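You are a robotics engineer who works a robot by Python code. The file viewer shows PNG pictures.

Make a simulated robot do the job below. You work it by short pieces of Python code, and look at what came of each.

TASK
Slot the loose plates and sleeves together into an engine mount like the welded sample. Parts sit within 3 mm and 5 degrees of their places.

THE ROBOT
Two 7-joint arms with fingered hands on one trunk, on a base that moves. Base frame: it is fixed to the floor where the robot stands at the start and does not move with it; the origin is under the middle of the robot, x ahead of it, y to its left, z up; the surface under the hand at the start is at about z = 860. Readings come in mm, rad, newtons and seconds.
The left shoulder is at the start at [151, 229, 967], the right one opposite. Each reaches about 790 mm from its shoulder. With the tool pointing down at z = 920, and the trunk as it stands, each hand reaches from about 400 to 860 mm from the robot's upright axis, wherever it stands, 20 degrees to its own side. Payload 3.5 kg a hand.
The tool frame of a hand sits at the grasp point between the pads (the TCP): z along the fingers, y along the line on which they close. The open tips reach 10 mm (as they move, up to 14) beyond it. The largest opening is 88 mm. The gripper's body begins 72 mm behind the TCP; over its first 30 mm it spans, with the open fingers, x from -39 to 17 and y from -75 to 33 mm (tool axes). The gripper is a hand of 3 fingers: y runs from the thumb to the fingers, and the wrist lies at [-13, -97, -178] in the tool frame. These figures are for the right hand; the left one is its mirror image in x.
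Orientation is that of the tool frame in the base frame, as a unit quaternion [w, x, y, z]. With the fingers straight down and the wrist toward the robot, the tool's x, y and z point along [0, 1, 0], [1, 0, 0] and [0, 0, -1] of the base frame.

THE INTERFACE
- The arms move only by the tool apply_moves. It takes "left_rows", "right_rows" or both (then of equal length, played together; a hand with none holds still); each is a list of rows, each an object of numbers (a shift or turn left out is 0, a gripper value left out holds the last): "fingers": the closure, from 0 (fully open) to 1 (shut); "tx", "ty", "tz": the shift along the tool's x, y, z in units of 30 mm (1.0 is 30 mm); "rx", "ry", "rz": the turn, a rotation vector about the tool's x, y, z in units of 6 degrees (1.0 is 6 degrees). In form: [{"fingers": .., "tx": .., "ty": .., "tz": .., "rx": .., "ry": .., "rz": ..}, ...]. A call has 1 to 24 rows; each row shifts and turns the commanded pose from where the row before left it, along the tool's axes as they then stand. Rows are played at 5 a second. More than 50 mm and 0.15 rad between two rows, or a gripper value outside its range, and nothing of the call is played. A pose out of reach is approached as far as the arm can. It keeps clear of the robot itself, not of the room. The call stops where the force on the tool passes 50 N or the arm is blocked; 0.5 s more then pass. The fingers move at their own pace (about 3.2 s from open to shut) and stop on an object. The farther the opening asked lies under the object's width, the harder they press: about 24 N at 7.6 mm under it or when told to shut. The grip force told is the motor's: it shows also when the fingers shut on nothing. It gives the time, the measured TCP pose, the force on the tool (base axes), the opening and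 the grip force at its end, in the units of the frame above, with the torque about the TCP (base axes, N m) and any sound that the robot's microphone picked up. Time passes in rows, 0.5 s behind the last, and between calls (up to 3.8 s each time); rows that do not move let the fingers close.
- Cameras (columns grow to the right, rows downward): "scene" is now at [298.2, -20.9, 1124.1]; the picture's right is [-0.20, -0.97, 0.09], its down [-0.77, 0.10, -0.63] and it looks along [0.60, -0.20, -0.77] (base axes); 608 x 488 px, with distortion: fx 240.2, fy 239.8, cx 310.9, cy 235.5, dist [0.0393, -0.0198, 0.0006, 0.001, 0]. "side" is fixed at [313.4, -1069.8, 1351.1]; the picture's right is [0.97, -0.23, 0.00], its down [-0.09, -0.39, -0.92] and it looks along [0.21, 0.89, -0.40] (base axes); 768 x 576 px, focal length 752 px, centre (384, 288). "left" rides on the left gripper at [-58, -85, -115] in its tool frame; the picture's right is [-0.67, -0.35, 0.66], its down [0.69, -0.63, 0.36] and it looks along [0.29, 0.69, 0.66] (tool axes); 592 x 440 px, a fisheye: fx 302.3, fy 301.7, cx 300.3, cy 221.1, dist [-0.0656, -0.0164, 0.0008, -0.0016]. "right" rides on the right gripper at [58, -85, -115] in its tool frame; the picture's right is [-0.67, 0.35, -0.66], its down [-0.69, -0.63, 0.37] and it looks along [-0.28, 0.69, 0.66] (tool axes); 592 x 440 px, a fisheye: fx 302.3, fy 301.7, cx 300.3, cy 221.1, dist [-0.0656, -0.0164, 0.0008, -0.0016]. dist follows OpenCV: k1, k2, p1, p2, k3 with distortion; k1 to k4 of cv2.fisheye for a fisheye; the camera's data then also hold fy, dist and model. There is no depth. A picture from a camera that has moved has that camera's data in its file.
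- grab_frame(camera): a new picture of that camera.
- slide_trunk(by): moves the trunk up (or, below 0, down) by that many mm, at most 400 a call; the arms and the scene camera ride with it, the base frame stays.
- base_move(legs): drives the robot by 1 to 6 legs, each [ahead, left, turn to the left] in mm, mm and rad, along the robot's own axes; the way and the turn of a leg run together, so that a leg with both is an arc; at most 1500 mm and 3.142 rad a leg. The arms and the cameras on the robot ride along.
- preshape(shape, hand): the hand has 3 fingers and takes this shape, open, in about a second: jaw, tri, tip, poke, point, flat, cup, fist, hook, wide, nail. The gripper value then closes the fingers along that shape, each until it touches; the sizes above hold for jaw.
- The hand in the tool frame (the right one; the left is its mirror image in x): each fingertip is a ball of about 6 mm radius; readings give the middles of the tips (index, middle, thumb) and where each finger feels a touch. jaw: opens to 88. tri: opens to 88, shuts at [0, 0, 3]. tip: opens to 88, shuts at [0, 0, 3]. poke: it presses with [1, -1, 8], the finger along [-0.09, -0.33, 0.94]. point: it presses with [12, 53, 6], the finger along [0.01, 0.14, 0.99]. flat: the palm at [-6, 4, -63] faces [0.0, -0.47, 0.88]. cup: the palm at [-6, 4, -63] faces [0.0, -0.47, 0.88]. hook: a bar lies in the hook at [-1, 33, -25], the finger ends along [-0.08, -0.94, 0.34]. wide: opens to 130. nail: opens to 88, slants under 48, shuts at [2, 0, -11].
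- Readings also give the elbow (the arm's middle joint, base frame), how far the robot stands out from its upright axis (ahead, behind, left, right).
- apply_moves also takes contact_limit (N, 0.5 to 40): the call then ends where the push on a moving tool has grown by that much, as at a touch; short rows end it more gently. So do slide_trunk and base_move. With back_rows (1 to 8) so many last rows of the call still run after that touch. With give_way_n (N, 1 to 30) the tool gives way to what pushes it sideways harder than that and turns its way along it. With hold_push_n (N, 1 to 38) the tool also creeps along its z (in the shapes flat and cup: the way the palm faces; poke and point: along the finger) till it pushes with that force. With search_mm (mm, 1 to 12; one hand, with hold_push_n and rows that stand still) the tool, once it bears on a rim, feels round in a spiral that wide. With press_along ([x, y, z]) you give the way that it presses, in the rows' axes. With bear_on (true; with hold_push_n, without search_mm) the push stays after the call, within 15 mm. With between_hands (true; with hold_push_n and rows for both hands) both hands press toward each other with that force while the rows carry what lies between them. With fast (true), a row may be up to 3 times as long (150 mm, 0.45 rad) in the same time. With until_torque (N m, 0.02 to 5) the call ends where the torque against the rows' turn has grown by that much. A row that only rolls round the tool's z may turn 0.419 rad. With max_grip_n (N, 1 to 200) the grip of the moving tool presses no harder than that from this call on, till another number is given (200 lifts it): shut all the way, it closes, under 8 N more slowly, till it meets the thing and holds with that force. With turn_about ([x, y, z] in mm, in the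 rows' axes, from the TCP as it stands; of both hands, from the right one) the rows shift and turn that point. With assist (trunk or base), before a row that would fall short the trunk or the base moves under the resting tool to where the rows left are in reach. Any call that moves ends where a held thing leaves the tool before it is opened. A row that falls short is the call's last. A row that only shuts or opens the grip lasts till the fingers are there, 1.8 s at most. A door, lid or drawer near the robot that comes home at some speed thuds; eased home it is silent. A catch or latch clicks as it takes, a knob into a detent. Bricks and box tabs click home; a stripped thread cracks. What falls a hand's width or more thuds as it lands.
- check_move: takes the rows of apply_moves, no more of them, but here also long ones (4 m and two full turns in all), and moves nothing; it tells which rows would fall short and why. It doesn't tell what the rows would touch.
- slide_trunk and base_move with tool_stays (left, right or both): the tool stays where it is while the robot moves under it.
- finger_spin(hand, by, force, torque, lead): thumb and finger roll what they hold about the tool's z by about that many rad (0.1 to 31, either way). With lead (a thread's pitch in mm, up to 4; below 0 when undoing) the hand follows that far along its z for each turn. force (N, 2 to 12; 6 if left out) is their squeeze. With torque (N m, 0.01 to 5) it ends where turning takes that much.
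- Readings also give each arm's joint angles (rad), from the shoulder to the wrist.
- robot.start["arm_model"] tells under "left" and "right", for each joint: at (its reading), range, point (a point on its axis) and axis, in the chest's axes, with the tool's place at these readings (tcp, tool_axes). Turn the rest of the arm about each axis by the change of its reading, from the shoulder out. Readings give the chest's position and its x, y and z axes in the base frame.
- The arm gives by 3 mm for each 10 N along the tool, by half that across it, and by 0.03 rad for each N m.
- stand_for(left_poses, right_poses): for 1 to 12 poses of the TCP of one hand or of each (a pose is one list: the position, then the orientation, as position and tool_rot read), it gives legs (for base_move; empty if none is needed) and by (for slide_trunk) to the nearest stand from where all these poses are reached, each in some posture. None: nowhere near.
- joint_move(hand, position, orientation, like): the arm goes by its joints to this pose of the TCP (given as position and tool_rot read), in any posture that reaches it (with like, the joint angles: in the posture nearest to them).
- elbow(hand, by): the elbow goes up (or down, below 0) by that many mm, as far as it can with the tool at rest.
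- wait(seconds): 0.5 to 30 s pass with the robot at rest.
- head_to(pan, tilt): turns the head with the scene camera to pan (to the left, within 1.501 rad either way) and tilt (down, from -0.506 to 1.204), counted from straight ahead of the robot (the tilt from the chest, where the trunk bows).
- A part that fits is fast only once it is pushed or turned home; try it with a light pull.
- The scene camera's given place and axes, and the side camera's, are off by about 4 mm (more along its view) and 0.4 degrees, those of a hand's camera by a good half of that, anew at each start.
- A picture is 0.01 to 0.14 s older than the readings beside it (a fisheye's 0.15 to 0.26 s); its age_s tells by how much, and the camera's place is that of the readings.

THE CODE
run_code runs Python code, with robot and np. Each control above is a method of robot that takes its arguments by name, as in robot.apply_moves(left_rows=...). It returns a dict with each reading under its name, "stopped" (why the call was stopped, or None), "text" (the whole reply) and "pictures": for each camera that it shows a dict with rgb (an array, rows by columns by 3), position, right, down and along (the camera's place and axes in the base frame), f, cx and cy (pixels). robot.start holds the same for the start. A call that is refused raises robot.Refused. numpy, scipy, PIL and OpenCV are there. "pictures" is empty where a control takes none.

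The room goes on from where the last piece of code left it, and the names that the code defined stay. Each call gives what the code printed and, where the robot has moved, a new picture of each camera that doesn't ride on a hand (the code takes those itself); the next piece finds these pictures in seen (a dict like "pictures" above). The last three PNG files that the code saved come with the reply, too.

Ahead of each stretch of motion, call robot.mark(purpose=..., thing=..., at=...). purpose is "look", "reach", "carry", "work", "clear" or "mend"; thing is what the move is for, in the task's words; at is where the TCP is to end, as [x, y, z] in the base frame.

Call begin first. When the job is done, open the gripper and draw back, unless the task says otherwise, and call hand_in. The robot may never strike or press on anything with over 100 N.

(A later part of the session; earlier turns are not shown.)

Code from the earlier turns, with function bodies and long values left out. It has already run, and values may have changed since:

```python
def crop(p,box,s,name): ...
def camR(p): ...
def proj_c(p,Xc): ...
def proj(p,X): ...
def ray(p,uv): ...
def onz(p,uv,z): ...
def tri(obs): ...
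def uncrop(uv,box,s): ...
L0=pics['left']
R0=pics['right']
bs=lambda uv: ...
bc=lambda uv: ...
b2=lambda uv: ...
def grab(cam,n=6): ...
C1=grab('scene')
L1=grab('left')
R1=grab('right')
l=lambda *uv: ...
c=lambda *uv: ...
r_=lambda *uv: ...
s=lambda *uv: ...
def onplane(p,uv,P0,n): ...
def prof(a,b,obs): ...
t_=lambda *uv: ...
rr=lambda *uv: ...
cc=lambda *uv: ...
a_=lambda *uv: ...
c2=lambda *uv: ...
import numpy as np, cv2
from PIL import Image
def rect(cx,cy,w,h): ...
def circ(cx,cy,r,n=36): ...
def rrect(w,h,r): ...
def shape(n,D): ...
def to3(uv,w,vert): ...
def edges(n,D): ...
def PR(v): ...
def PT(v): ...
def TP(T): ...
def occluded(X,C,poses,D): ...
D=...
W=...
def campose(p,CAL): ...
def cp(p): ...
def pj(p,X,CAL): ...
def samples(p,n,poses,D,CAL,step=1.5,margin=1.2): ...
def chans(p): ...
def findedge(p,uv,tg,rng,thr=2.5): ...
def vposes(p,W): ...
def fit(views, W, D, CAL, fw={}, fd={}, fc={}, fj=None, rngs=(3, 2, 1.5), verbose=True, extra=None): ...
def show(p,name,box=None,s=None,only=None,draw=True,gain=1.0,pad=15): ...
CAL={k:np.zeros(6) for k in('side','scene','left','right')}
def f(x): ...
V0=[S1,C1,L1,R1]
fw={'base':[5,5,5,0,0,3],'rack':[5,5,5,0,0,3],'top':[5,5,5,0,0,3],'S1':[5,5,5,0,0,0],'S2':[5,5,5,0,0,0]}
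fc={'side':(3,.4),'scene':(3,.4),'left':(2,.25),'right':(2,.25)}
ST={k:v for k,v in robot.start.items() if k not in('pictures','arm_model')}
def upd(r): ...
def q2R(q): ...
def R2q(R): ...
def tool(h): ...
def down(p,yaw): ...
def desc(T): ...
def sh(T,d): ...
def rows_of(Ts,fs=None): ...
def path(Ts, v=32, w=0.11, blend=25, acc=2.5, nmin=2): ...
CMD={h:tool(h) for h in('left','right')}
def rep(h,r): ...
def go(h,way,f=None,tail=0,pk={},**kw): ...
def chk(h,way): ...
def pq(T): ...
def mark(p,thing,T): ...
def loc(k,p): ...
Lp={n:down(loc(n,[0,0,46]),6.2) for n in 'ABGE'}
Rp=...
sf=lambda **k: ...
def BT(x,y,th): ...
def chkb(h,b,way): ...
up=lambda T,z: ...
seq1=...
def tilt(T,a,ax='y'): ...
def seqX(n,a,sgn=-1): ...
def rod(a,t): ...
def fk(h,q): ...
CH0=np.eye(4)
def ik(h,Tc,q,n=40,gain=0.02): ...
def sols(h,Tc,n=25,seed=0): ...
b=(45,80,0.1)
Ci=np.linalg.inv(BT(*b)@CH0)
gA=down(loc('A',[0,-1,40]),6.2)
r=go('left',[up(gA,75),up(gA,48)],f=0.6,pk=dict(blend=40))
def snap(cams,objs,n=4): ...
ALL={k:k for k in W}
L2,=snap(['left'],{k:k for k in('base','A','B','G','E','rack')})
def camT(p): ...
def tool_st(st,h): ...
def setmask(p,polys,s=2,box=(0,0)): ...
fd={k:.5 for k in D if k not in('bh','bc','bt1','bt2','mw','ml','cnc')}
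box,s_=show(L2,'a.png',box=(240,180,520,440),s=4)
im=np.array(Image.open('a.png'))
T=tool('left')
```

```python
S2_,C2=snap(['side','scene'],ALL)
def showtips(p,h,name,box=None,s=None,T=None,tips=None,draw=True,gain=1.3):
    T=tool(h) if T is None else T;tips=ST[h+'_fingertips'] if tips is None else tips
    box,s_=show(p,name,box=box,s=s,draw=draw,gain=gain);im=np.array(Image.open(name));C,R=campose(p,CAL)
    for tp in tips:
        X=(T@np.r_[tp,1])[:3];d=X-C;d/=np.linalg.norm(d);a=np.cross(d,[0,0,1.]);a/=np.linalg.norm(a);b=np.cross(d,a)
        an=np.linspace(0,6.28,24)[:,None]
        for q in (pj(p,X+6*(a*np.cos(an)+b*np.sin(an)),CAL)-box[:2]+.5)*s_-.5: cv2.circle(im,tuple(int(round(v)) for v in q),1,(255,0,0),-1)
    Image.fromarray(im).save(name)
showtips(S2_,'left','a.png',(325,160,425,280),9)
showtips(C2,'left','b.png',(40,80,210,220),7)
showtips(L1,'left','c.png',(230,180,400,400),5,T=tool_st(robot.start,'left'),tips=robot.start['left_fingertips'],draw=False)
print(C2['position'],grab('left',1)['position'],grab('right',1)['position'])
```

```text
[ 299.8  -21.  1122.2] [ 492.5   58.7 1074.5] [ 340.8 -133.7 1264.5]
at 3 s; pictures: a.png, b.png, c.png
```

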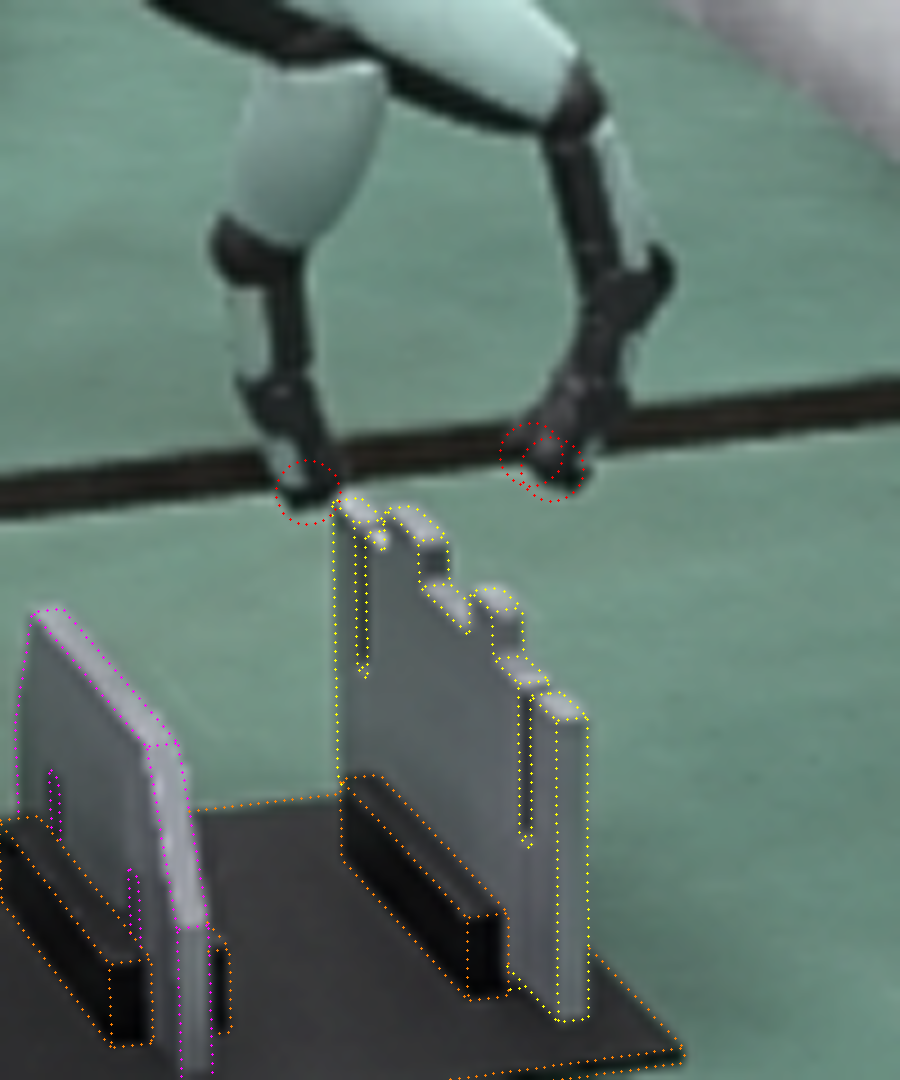

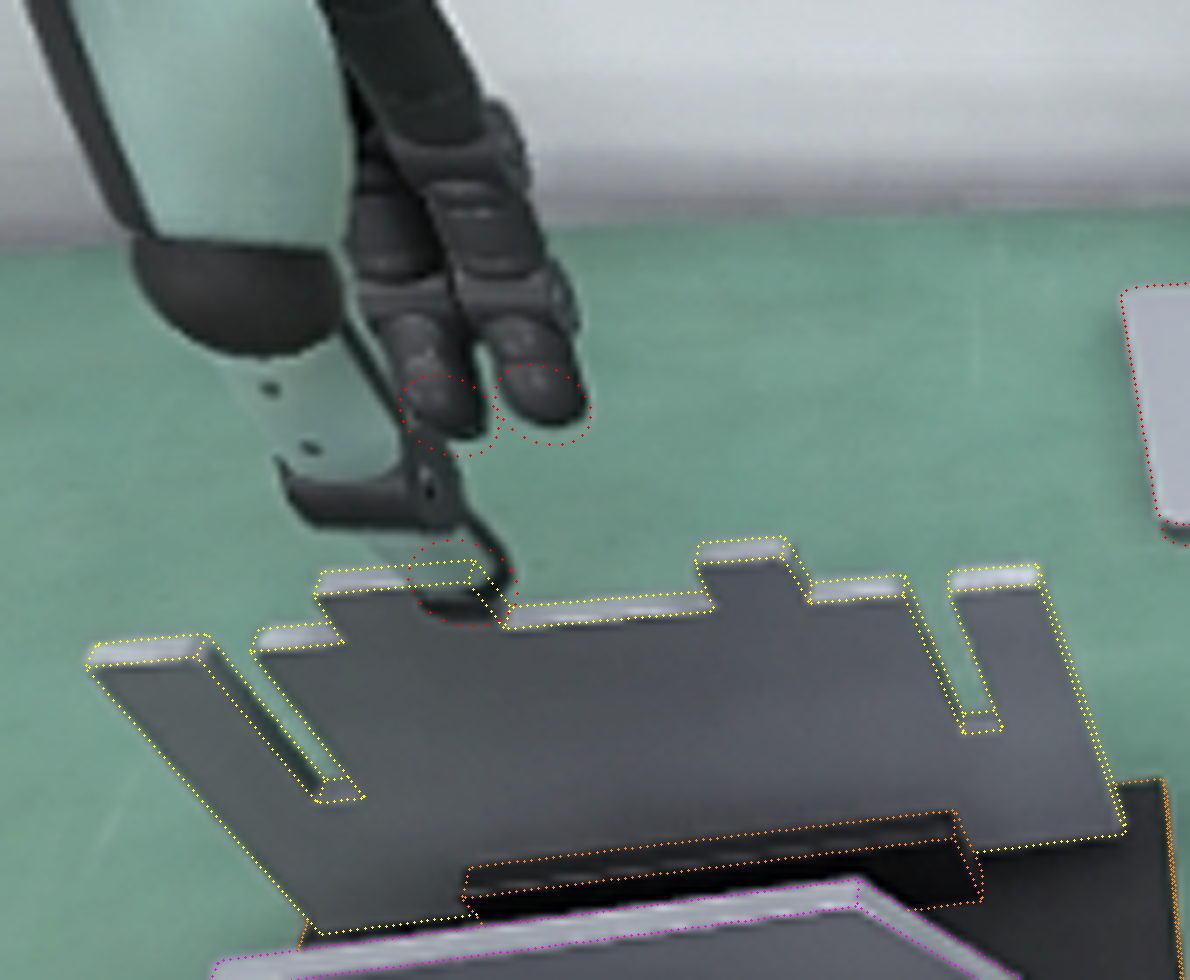

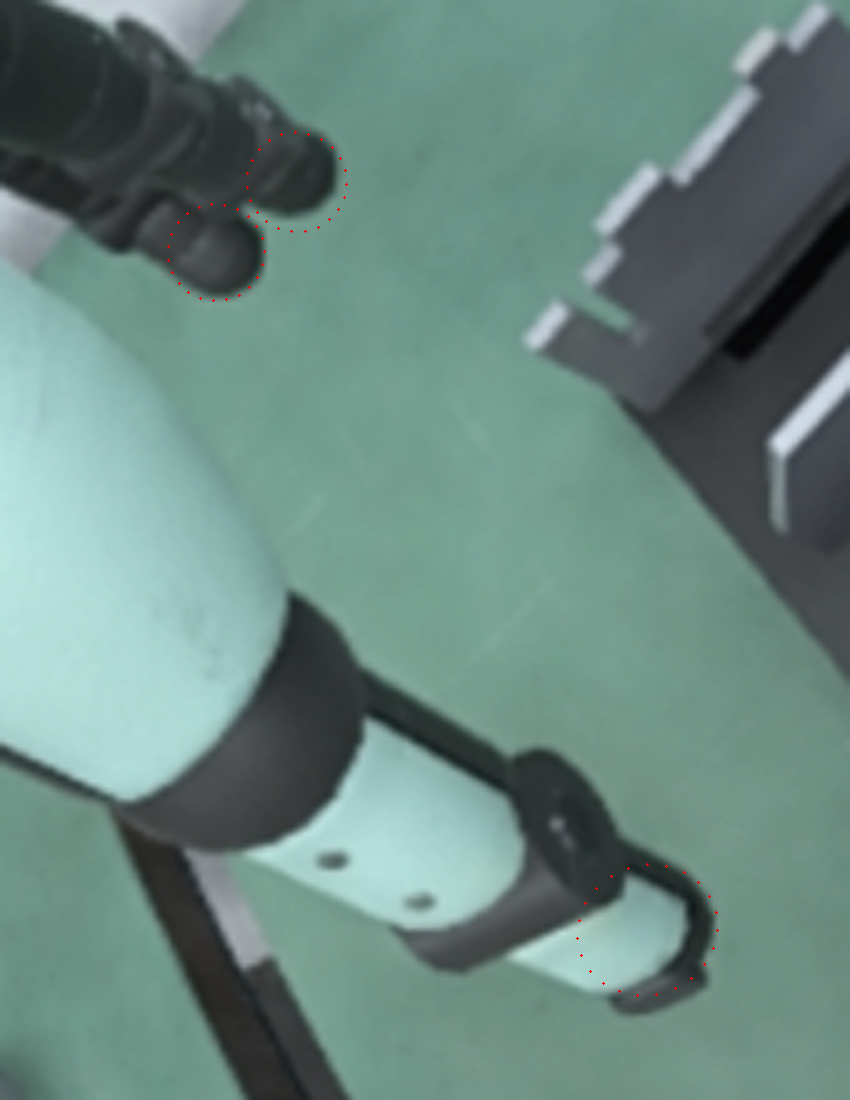

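```python
for k in W: W[k][2]-=2
fw['base']=[5,5,.05,0,0,3]
fit(V0+[L2],W,D,CAL,fw,{},fc,fj={'left':(.6,.08),'right':(.6,.08),'scene':(.3,.05)},rngs=(5,3,2,1.5,1.2))
print(L1['dj'],L2['dj'])
showtips(S2_,'left','a.png',(325,160,425,280),9)
showtips(L2,'left','b.png',(240,180,420,380),5)
MT={'left':np.linalg.inv(tool_st(robot.start,'left'))@camT(L0),'right':np.linalg.inv(tool_st(robot.start,'right'))@camT(R0)}
MT['left'][:3,3]=[-58.3,-84.7,-115];MT['right'][:3,3]=[58.3,-84.7,-115]
def tool_from_cam(p): return camT(p)@np.linalg.inv(MT[p['cam']])
print(desc(tool_from_cam(L2)),desc(tool('left')))
gA=down(loc('A',[0,-1,40]),W['A'][5]);print(desc(gA))
CMD['left']=down([570.4,127.4,959.3],6.25)
r=go('left',[up(gA,20),gA],pk=dict(v=18))
L3,S3=snap(['left','side'],{k:k for k in('base','A','B','G','E','rack')})
print(desc(tool_from_cam(L3)))
showtips(L3,'left','c.png',(200,0,592,440),3)
showtips(S3,'left','b.png',(325,180,425,290),9)
```

```text
| side: base 393/0.11 A 152/0.17 B 148/0.17 G 107/0.16 E 104/0.15 rack 541/0.24 top 507/0.09 S1 210/0.14 S2 193/0.12 | scene: base 373/0.13 A 389/0.14 B 497/0.14 G 251/0.12 E 289/0.10 rack 1330/0.19 top 340/0.15 S1 169/0.13 S2 173/0.15 | left: base 393/0.10 A 252/0.14 B 261/0.14 G 169/0.23 E 125/0.06 rack 957/0.26 | right: base 368/0.08 A 185/0.13 B 105/0.13 G 114/0.16 E 6/0.26 rack 461/0.24 top 303/0.12 S2 144/0.23 | left: base 580/0.11 A 355/0.12 G 303/0.09 rack 790/0.17
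base [764.67 -16.72 866.     0.     0.     8.09] +- [1.01 1.15 0.05 0.12]
rack [469.63 114.74 864.21   0.     0.     6.07] +- [1.07 0.98 0.17 0.1 ]
top [ 442.02 -480.45  875.73    0.      0.      6.07] +- [1.14 0.99 0.29 0.12]
S1 [ 586.88 -424.8   935.05    0.      0.      0.  ] +- [1.1  1.03 0.24]
S2 [ 597.53 -524.22  935.      0.      0.      0.  ] +- [1.19 1.04 0.27]
A [573.71 125.92 869.67   0.    -0.33   6.02] +- [1.08 1.01 0.16 0.08 0.11]
B [434.6  111.15 869.43   0.    -0.1    6.08] +- [1.07 0.98 0.22 0.08 0.11]
G [504.37 118.64 863.43   0.    -0.31   6.  ] +- [1.08 0.99 0.18 0.11 0.11]
E [364.96 103.9  863.18   0.    -0.02   6.06] +- [1.07 0.99 0.28 0.14 0.12]
side [-0.8  -0.19 -2.19  0.2   0.04 -0.09] +- [1.9  0.74 1.01 0.03 0.09 0.05]
scene [-0.76  3.82 -0.28 -0.08 -0.31  0.25] +- [1.04 0.84 0.72 0.06 0.08 0.09]
left [ 0.8   0.95  4.89 -0.33 -0.42  0.07] +- [0.84 1.   0.85 0.09 0.07 0.09]
right [1.49 1.   1.51 0.17 0.03 0.  ] +- [0.95 1.04 0.9  0.1  0.09 0.1 ]
[ 0.27 -0.52 -0.86  0.03 -0.09  0.02] [-0.2   0.61  1.3  -0.07  0.05 -0.02]
[570.26 126.01 959.52   0.06   0.03   6.27] [569.8  127.8  959.2    0.17   0.15   6.32]
[573.59 124.9  909.67   0.     0.     6.02]
t 4.6 stop None | tool [572.7  124.2  913.3    0.17   0.15   6.32] cmd [573.59 124.9  909.67   0.     0.     6.02] | F [-0.4, -0.6, -0.1] M [0.02, 0.02, 0.0] gap 34.2 grip 0.1
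[574.7  124.03 911.8    0.09  -0.07   6.22]
at 5 s; pictures: scene, side, a.png, c.png, b.png
```

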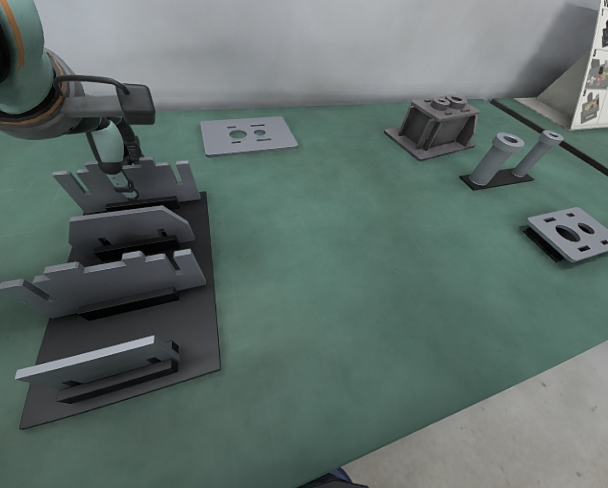

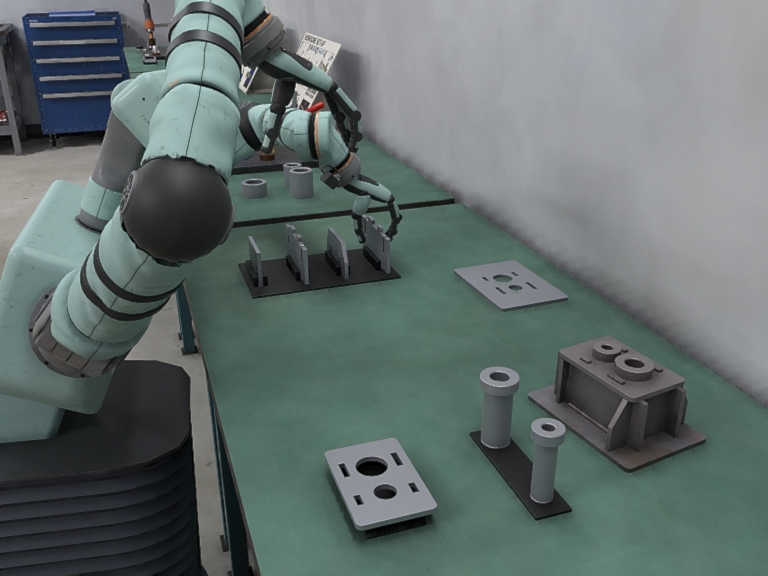

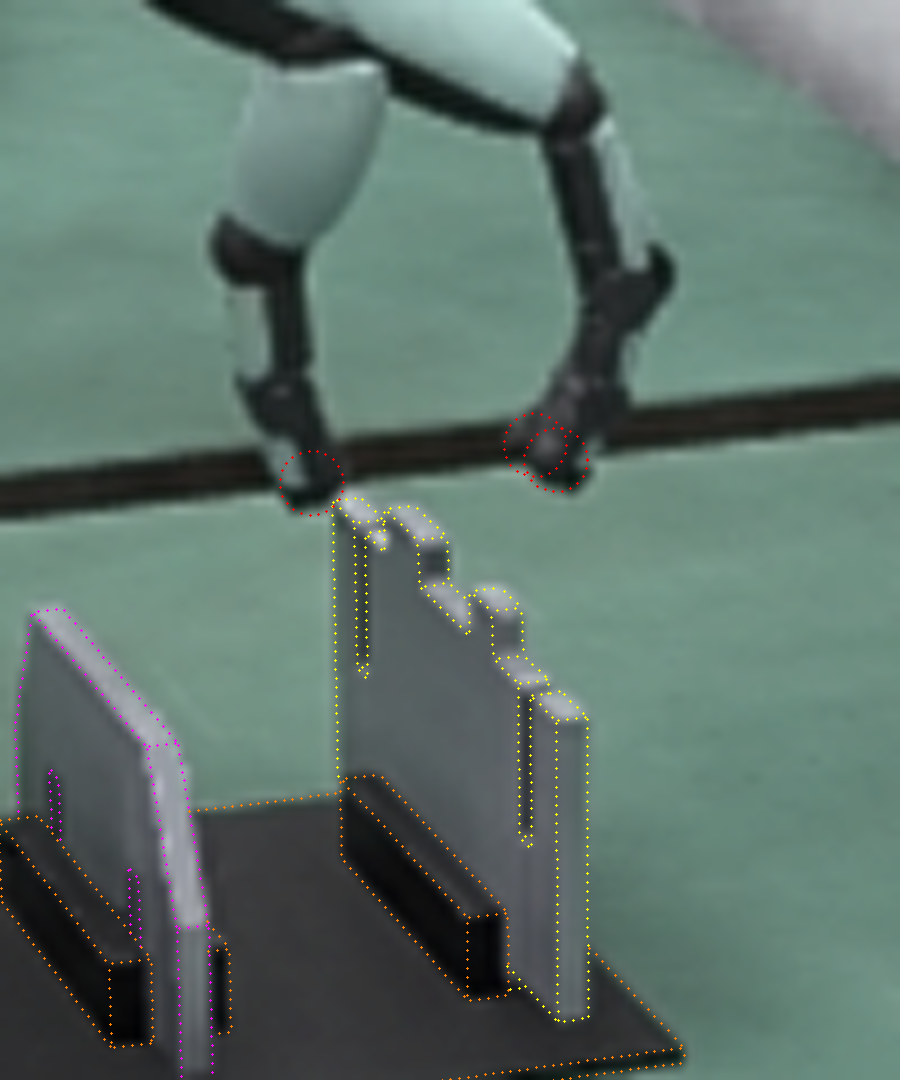

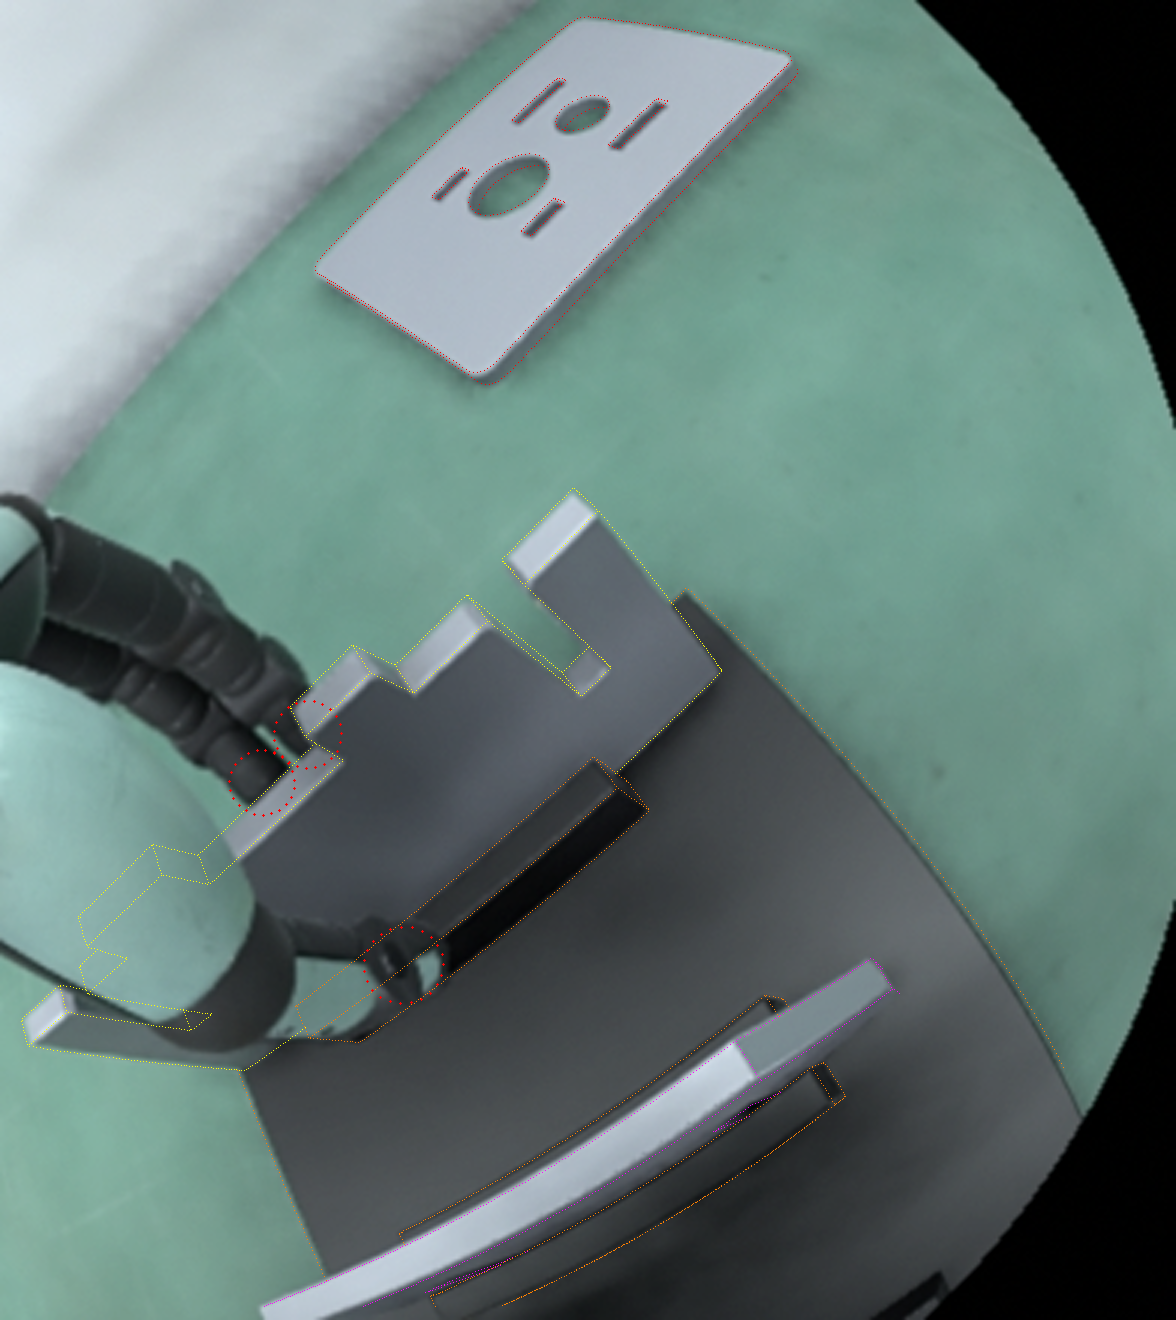

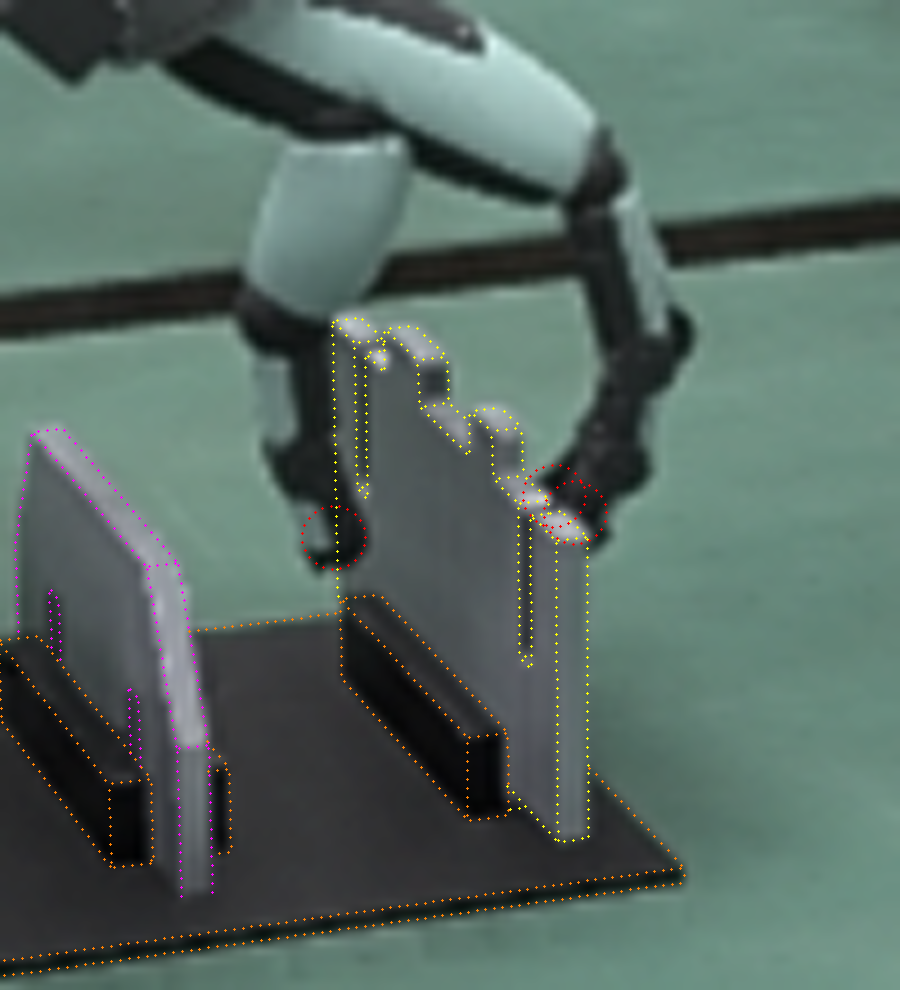

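```python
def grip(h,f,n=1,**kw):
    r=upd(robot.apply_moves(**{h+'_rows':[{'fingers':float(f)}]*n},**kw));rep(h,r);return r
r=grip('left',1.0,2)
print(r['text'])
L4,S4=snap(['left','side'],{k:k for k in('base','A','B','G','E','rack')})
print(desc(tool_from_cam(L4)))
showtips(L4,'left','a.png',(200,100,520,440),3)
showtips(S4,'left','b.png',(325,180,425,290),9)
```

```text
t 6.7 stop None | tool [574.2  124.3  912.7    0.17   0.15   6.32] cmd [573.59 124.9  909.67   0.     0.     6.02] | F [-0.2, -0.6, 0.9] M [-0.01, -0.02, -0.06] gap 0.1 grip 24.2
time_s: 6.7
left_position: [574.2, 124.3, 912.7]
left_tool_rot: [-0.002, 0.667, 0.745, 0.0]
left_wrist_force: [-0.2, -0.6, 0.9]
left_mean force: [0.35, 0.06, -0.04]
left_ft_torque: [-0.01, -0.02, -0.06]
left_finger_gap: 0.1
left_grip_force: 24.2
left_shape: jaw
left_fingertips: [[-4.7, 4.7, 3.0], [10.4, 4.7, 2.8], [-0.5, -7.8, 2.7]]
left_touch: [[-4.2, 2.1, 2.8], [9.9, 1.8, 3.6], [-0.4, -3.8, 1.8]]
left_joint angles: [2.203, 1.187, -1.274, 2.033, 1.957, -1.92, 2.068]
left_elbow: [389.9, 398.8, 1058.8]
right_position: [425.7, -192.7, 1148.6]
right_tool_rot: [-0.002, 0.707, 0.707, -0.001]
right_wrist_force: [0.9, -0.2, -0.1]
right_mean force: [0.0, -0.14, 0.14]
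right_ft_torque: [0.0, 0.01, -0.01]
right_finger_gap: 87.8
right_grip_force: 0.1
right_shape: jaw
right_fingertips: [[6.1, 48.9, 2.1], [-8.8, 49.8, 3.0], [0.0, -49.3, 1.5]]
right_joint angles: [2.878, 1.407, -1.258, 1.829, -2.199, 2.491, -3.016]
right_elbow: [275.0, -429.3, 1156.0]
left joints allow a turn about the tool's z of: [2.094, -1.396]
trunk travel left (down, up): [-52.0, 402.0]
robot x, y, heading: [0.7, -0.8, 0.003]
stands out: [613.0, 247.0, 458.0, 498.0]
chest position: [99.1, 0.1, 947.4]
chest axes: [[0.909, 0.0001, -0.4169], [0.0, 1.0, 0.0004], [0.4169, -0.0004, 0.909]]
head pan, tilt: [-0.227, 0.471]
[573.65 123.7  911.69   0.07  -0.01   6.16]
at 7 s; pictures: scene, side, a.png, b.png
```

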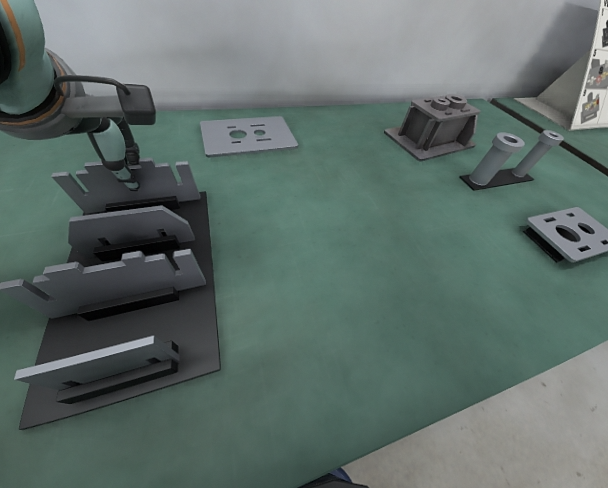

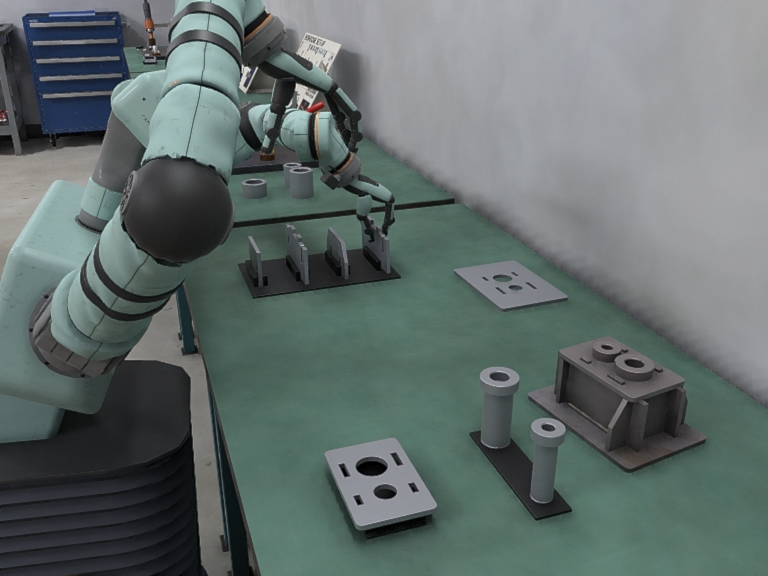

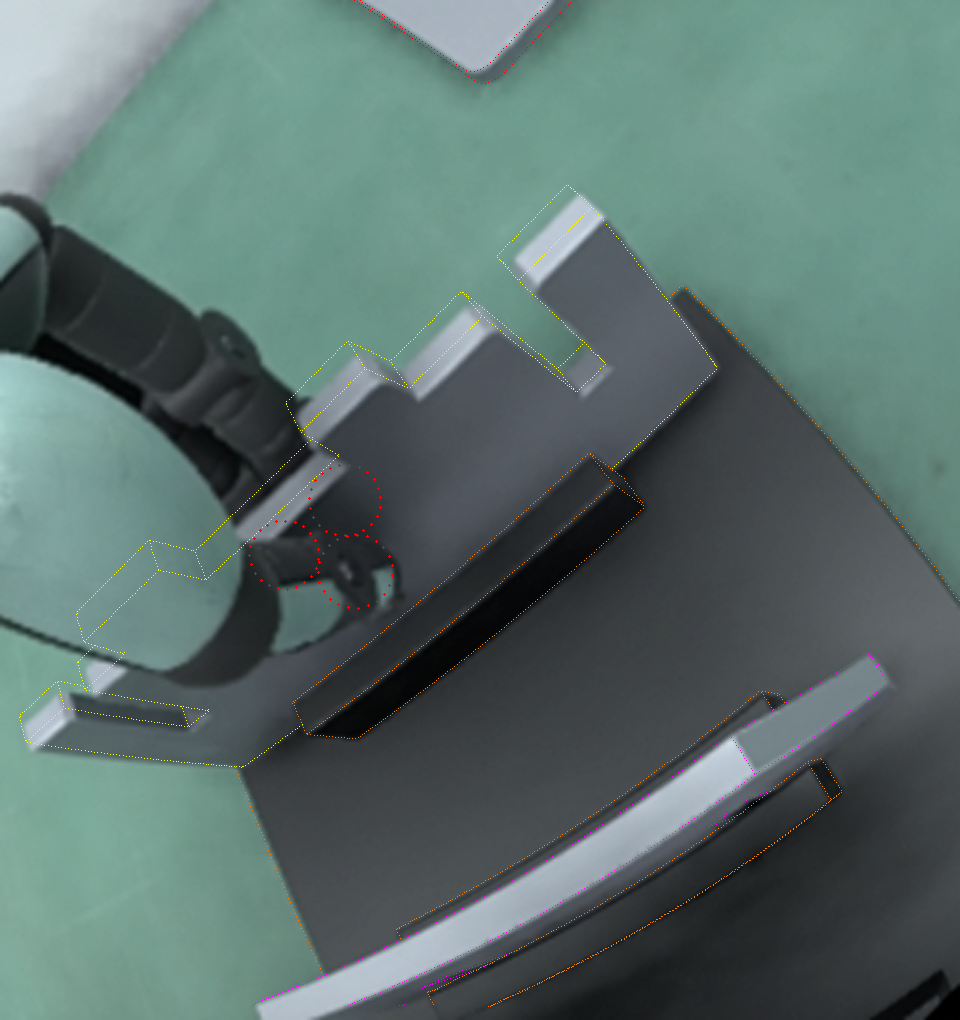

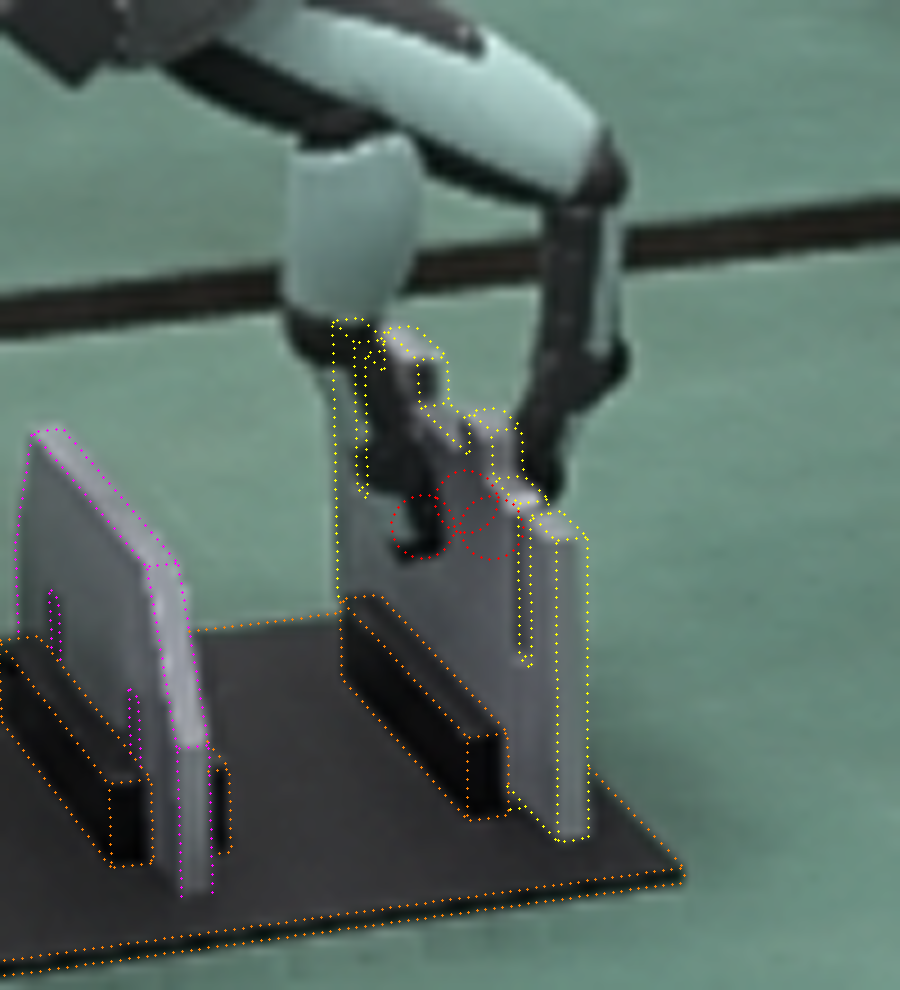

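```python
CMD['left']=down([573.8,124.0,911.8],6.2)
pA=down(loc('base',[28+1.5,-1,42]),W['base'][5])
mark('carry','first side plate',pA)
r=go('left',[up(CMD['left'],34)],pk=dict(v=10))
print(r['left_fingertips'],r.get('left_touch'))
L5,S5,C5,R5=snap(['left','side','scene','right'],{k:k for k in('base','A','B','G','E','rack')})
print(desc(tool_from_cam(L5)))
W['A5']=W['A']+[-1,0,34,0,-1,0]
for q in(L5,S5,C5,R5):q['objs']['A']='A5'
showtips(L5,'left','a.png',(200,140,480,400),4)
showtips(S5,'left','b.png',(325,170,425,280),9)
showtips(C5,'left','c.png',(30,100,210,220),7)
```

```text
t 8.2 stop None | tool [574.2  124.5  945.7    0.17   0.15   6.32] cmd [573.8 124.  945.8   0.    0.    6.2] | F [-0.3, -0.4, -2.8] M [-0.02, -0.02, -0.01] gap 0.1 grip 24.6
[[-4.7, 4.7, 3.0], [10.4, 4.7, 2.8], [-0.5, -7.8, 2.7]] [[-5.6, 2.2, 2.5], [10.6, 1.7, 3.0], [0.4, -4.1, 1.8]]
[575.49 123.49 945.84  -0.01   0.11   6.29]
at 8 s; pictures: scene, side, a.png, b.png, c.png
```

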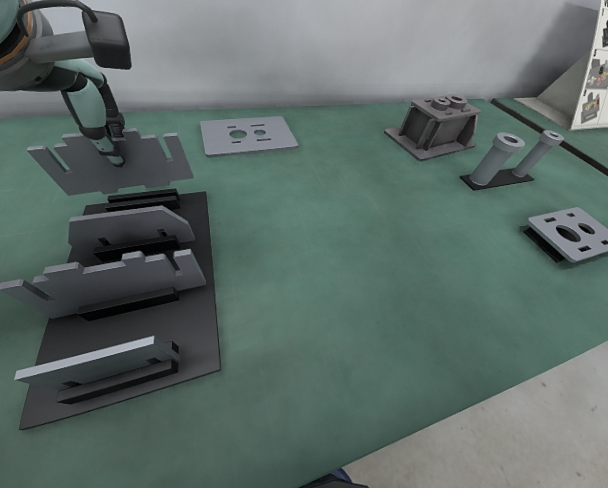

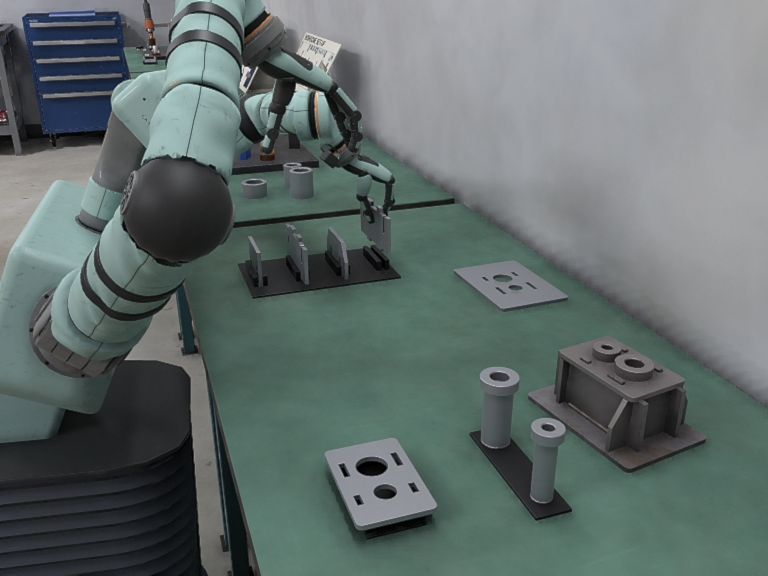

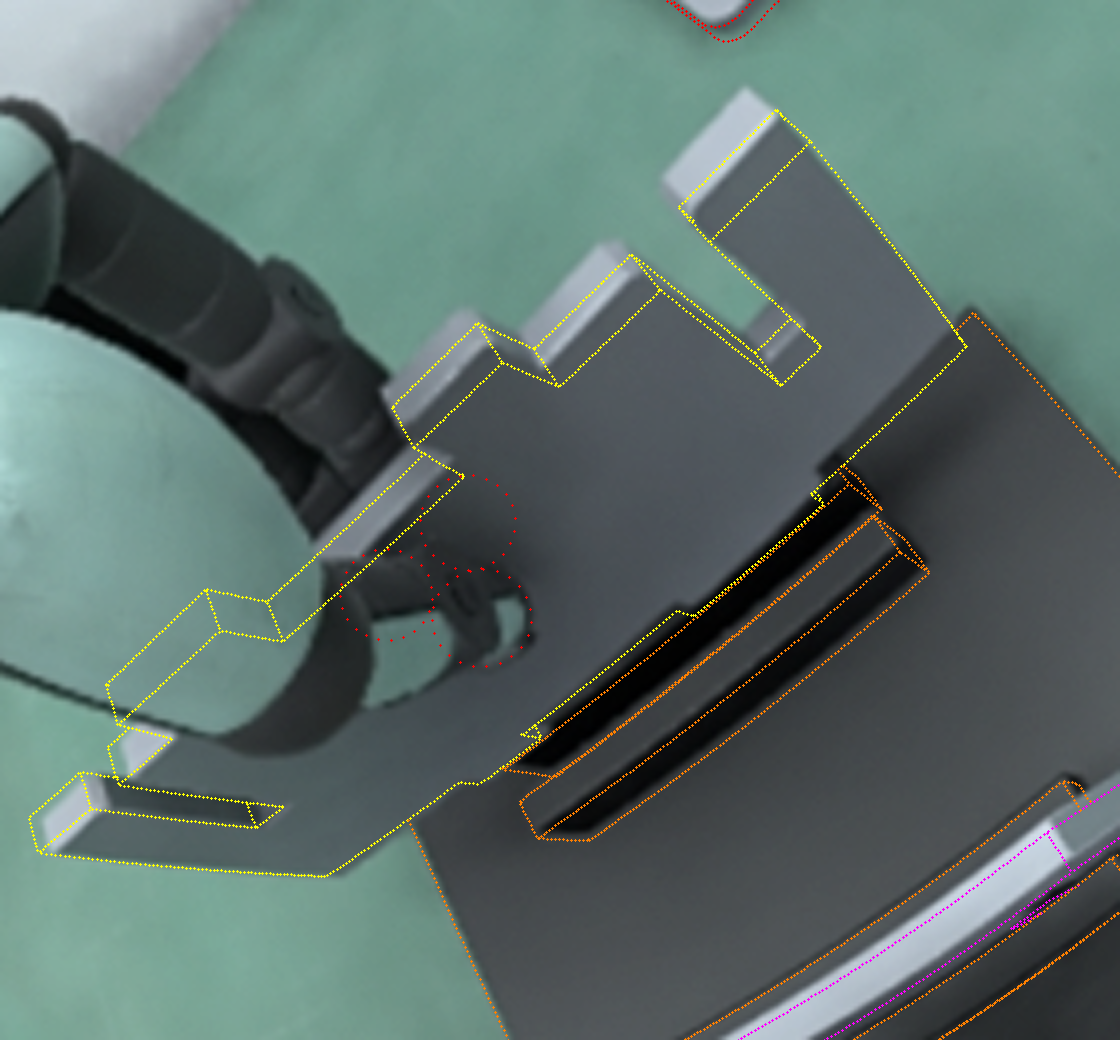

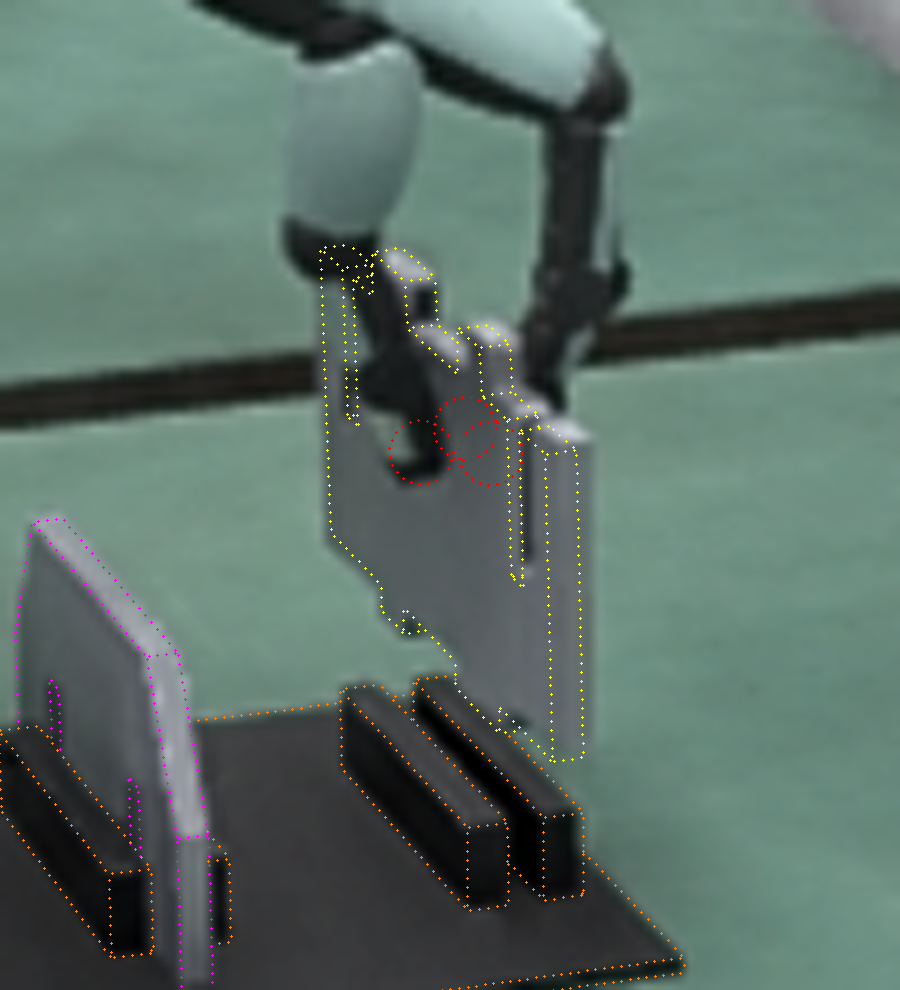

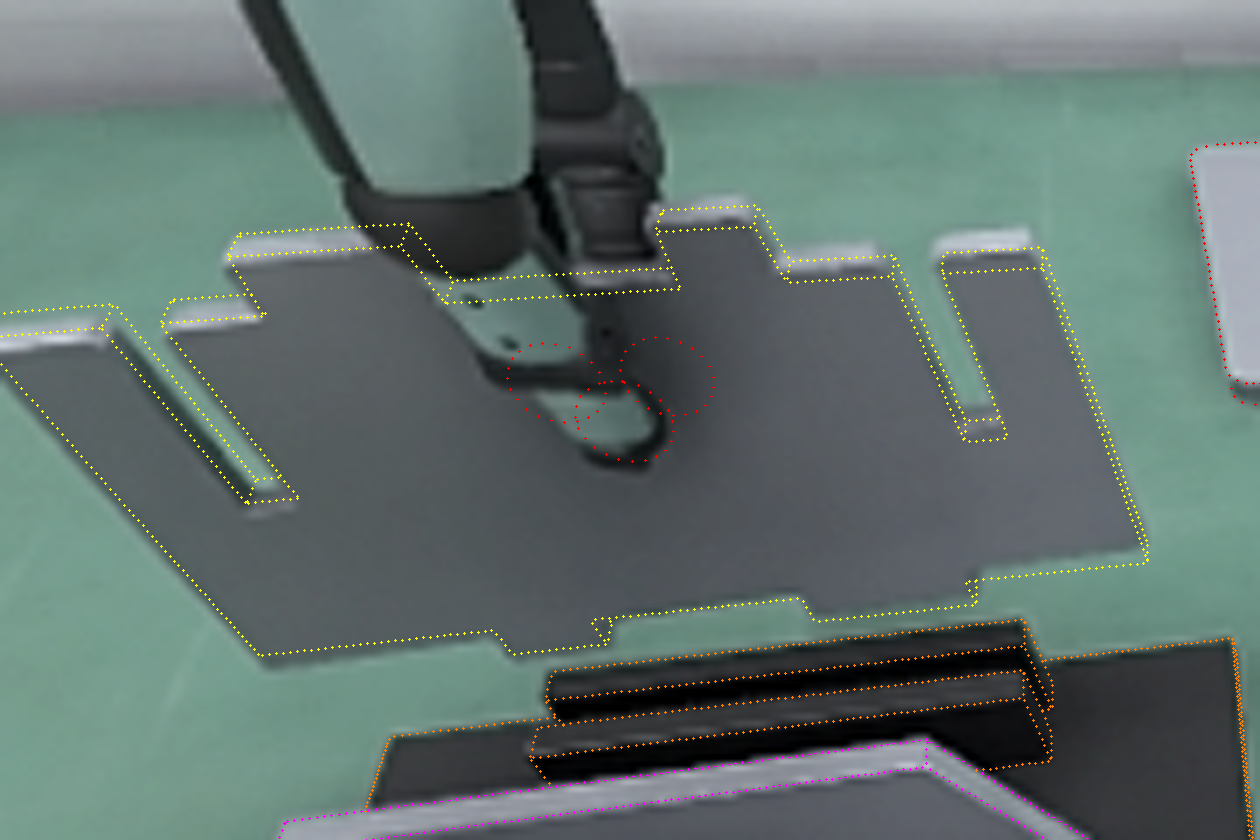

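```python
HM_L=[[(-800,300),(0,90),(290,245),(400,375),(325,525),(345,555),(480,560),(540,600),(545,660),(380,720),(280,765),(100,735),(-250,600),(-250,1200),(-800,1200)]]
def maskL(p): setmask(p,HM_L,4,(200,140))
maskL(L5);maskL(L4)
setmask(L3,[[(0,370),(400,310),(540,370),(615,450),(560,540),(590,595),(700,610),(712,660),(650,705),(520,712),(400,640),(270,700),(270,880),(0,880)]])
setmask(C5,[[(230,0),(620,0),(670,200),(660,270),(680,440),(630,480),(580,470),(470,380),(330,230)]],7,(30,100))
setmask(S5,[[(280,0),(640,0),(640,330),(560,410),(500,320),(400,260),(450,400),(450,490),(380,490),(280,280)]],9,(325,170))
W['A5']=W['A']+[-.5,0,34,-1.2,-1,1.5]
D.update(bt1=16,bt2=28,bh=5.5,bc=.7)
FJ={'left':(1,.1),'right':(1,.1),'scene':(.5,.08)}
F6=[5,5,5,3,3,3]
fit([L5,S5,C5,R5],W,D,CAL,{'A5':F6},{},{},fj=FJ,rngs=(5,4,3,2))
L4['skip']=('A',)
fd={k:.5 for k in D if k not in('mw','ml','cnc')}
fit(V0+[L2,L3,L5,S5,C5,R5],W,D,CAL,dict(fw,A5=F6),fd,fc,fj=FJ,rngs=(2,1.5,1.2))
for q in(L1,L2,L3,L5,R1,R5,C1,C5):print(q['cam'],q['dj'])
showtips(L5,'left','a.png',(200,140,480,400),4)
showtips(C5,'left','b.png',(80,160,200,220),10,draw=False)
showtips(C5,'left','c.png',(30,100,210,220),7)
```

```text
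| left: base 597/0.12 A 665/0.23 G 341/0.13 rack 903/0.33 | side: base 396/0.11 A 130/0.33 B 154/0.20 G 106/0.15 E 104/0.19 rack 606/0.25 | scene: base 377/0.16 A 441/0.24 B 487/0.18 G 245/0.17 E 292/0.10 rack 1519/0.19 | right: base 369/0.08 A 207/0.20 B 109/0.19 G 115/0.15 E 7/0.10 rack 513/0.18
A5 [572.68 125.55 903.22  -1.52  -0.46   7.59] +- [0.04 0.05 0.06 0.04 0.05 0.03]
 | side: base 393/0.11 A 154/0.17 B 147/0.18 G 105/0.15 E 104/0.14 rack 545/0.16 top 508/0.09 S1 211/0.14 S2 193/0.12 | scene: base 373/0.14 A 386/0.16 B 495/0.15 G 251/0.14 E 289/0.11 rack 1333/0.18 top 338/0.15 S1 169/0.13 S2 173/0.15 | left: base 391/0.10 A 250/0.14 B 261/0.13 G 169/0.23 E 124/0.05 rack 957/0.27 | right: base 367/0.08 A 186/0.14 B 103/0.14 G 113/0.14 E 6/0.25 rack 460/0.24 top 303/0.12 S2 144/0.22 | left: base 579/0.10 A 350/0.12 G 300/0.10 rack 790/0.25 | left: base 594/0.09 A 440/0.17 G 357/0.11 rack 694/0.20 | left: base 586/0.12 A 645/0.20 G 328/0.09 rack 885/0.20 | side: base 391/0.11 A 128/0.27 B 148/0.17 G 105/0.15 E 104/0.18 rack 592/0.16 | scene: base 377/0.14 A 439/0.18 B 481/0.17 G 243/0.14 E 287/0.11 rack 1508/0.17 | right: base 368/0.08 A 191/0.20 B 104/0.18 G 112/0.14 E 7/0.15 rack 513/0.19
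base [764.32 -16.2  866.     0.     0.     8.14] +- [1.04 1.14 0.05 0.11]
rack [469.24 115.01 864.     0.     0.     6.16] +- [1.07 1.   0.15 0.1 ]
top [ 442.18 -480.09  875.82    0.      0.      6.12] +- [1.14 1.03 0.25 0.12]
S1 [ 586.94 -424.33  935.12    0.      0.      0.  ] +- [1.1  1.05 0.24]
S2 [ 597.68 -523.68  935.06    0.      0.      0.  ] +- [1.19 1.08 0.26]
A [573.2  126.12 870.02   0.    -0.22   6.08] +- [1.08 1.03 0.17 0.08 0.11]
B [434.15 111.36 869.6    0.    -0.01   6.14] +- [1.06 0.99 0.21 0.08 0.11]
G [503.73 118.84 863.57   0.    -0.05   6.1 ] +- [1.07 1.   0.18 0.07 0.11]
E [364.6  103.94 863.46   0.    -0.02   6.12] +- [1.06 1.   0.27 0.11 0.11]
A5 [572.22 125.86 903.5   -1.46  -0.34   7.69] +- [1.08 1.03 0.17 0.05 0.08 0.11]
t=5.97(0.01) H=59.46(0.12) bw=120.65(0.15) bl=169.59(0.19) cr=6.57(0.22) y1=20.01(0.08) r1=16.04(0.05) y2=-21.88(0.08) r2=11.02(0.05) sx=27.96(0.05) bs1=27.81(0.16) bl1=16.92(0.33) bs2=-24.03(0.13) bl2=29.12(0.33) sw=5.61(0.11) tw=79.90(0.14) tl=120.09(0.17) ts1=22.98(0.07) ts2=-24.95(0.05) tsw=6.12(0.14) tl1=21.87(0.31) tl2=13.95(0.30) L=135.19(0.15) ny=49.83(0.06) nw=6.65(0.10) nd=30.40(0.09) th=8.96(0.04) bh=5.47(0.17) nc=0.12(0.08) tc=0.57(0.08) bc=0.55(0.25) bt1=16.12(0.36) bt2=28.20(0.36) tt1=21.92(0.14) tt2=14.01(0.10) cnw=6.71(0.13) cnd=30.47(0.19) El=81.61(0.16) Gl=113.97(0.18) Gt=79.91(0.13) Gh=30.00(0.23) R1=15.96(0.07) R2=10.93(0.06) Ri1=9.95(0.12) Ri2=6.02(0.10) Rc1=20.98(0.10) Rc2=15.99(0.08) SL=69.67(0.17) Sh=10.74(0.11) kl=248.15(0.25) kw=149.61(0.15) kp=70.02(0.07) kg=7.54(0.02) kt=7.90(0.02) kb=78.80(0.11) kh=17.11(0.05)
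side [-0.13 -0.48 -1.58  0.21  0.09 -0.07] +- [1.93 0.68 1.37 0.03 0.09 0.05]
scene [-0.76  3.87 -0.42 -0.07 -0.26  0.29] +- [1.05 0.84 0.77 0.06 0.09 0.1 ]
left [ 0.43  1.13  3.91 -0.22 -0.42  0.05] +- [0.89 1.01 0.87 0.08 0.07 0.08]
right [1.87 0.93 1.13 0.16 0.1  0.03] +- [0.99 1.07 0.98 0.1  0.08 0.1 ]
left [ 0.63 -0.9  -0.31  0.01 -0.06  0.04]
left [-0.09  0.48  1.99 -0.08  0.04  0.02]
left [-0.38 -0.66 -0.85  0.03 -0.04  0.02]
left [-0.05  1.35  0.15  0.   -0.01 -0.07]
right [0.03 0.07 0.5  0.   0.   0.01]
right [ 0.44  0.16 -0.22  0.02  0.02 -0.01]
scene [ 0.02  0.07 -0.06 -0.01 -0.01 -0.  ]
scene [-0.04  0.03  0.05  0.01 -0.    0.01]
at 8 s; pictures: a.png, b.png, c.png
```

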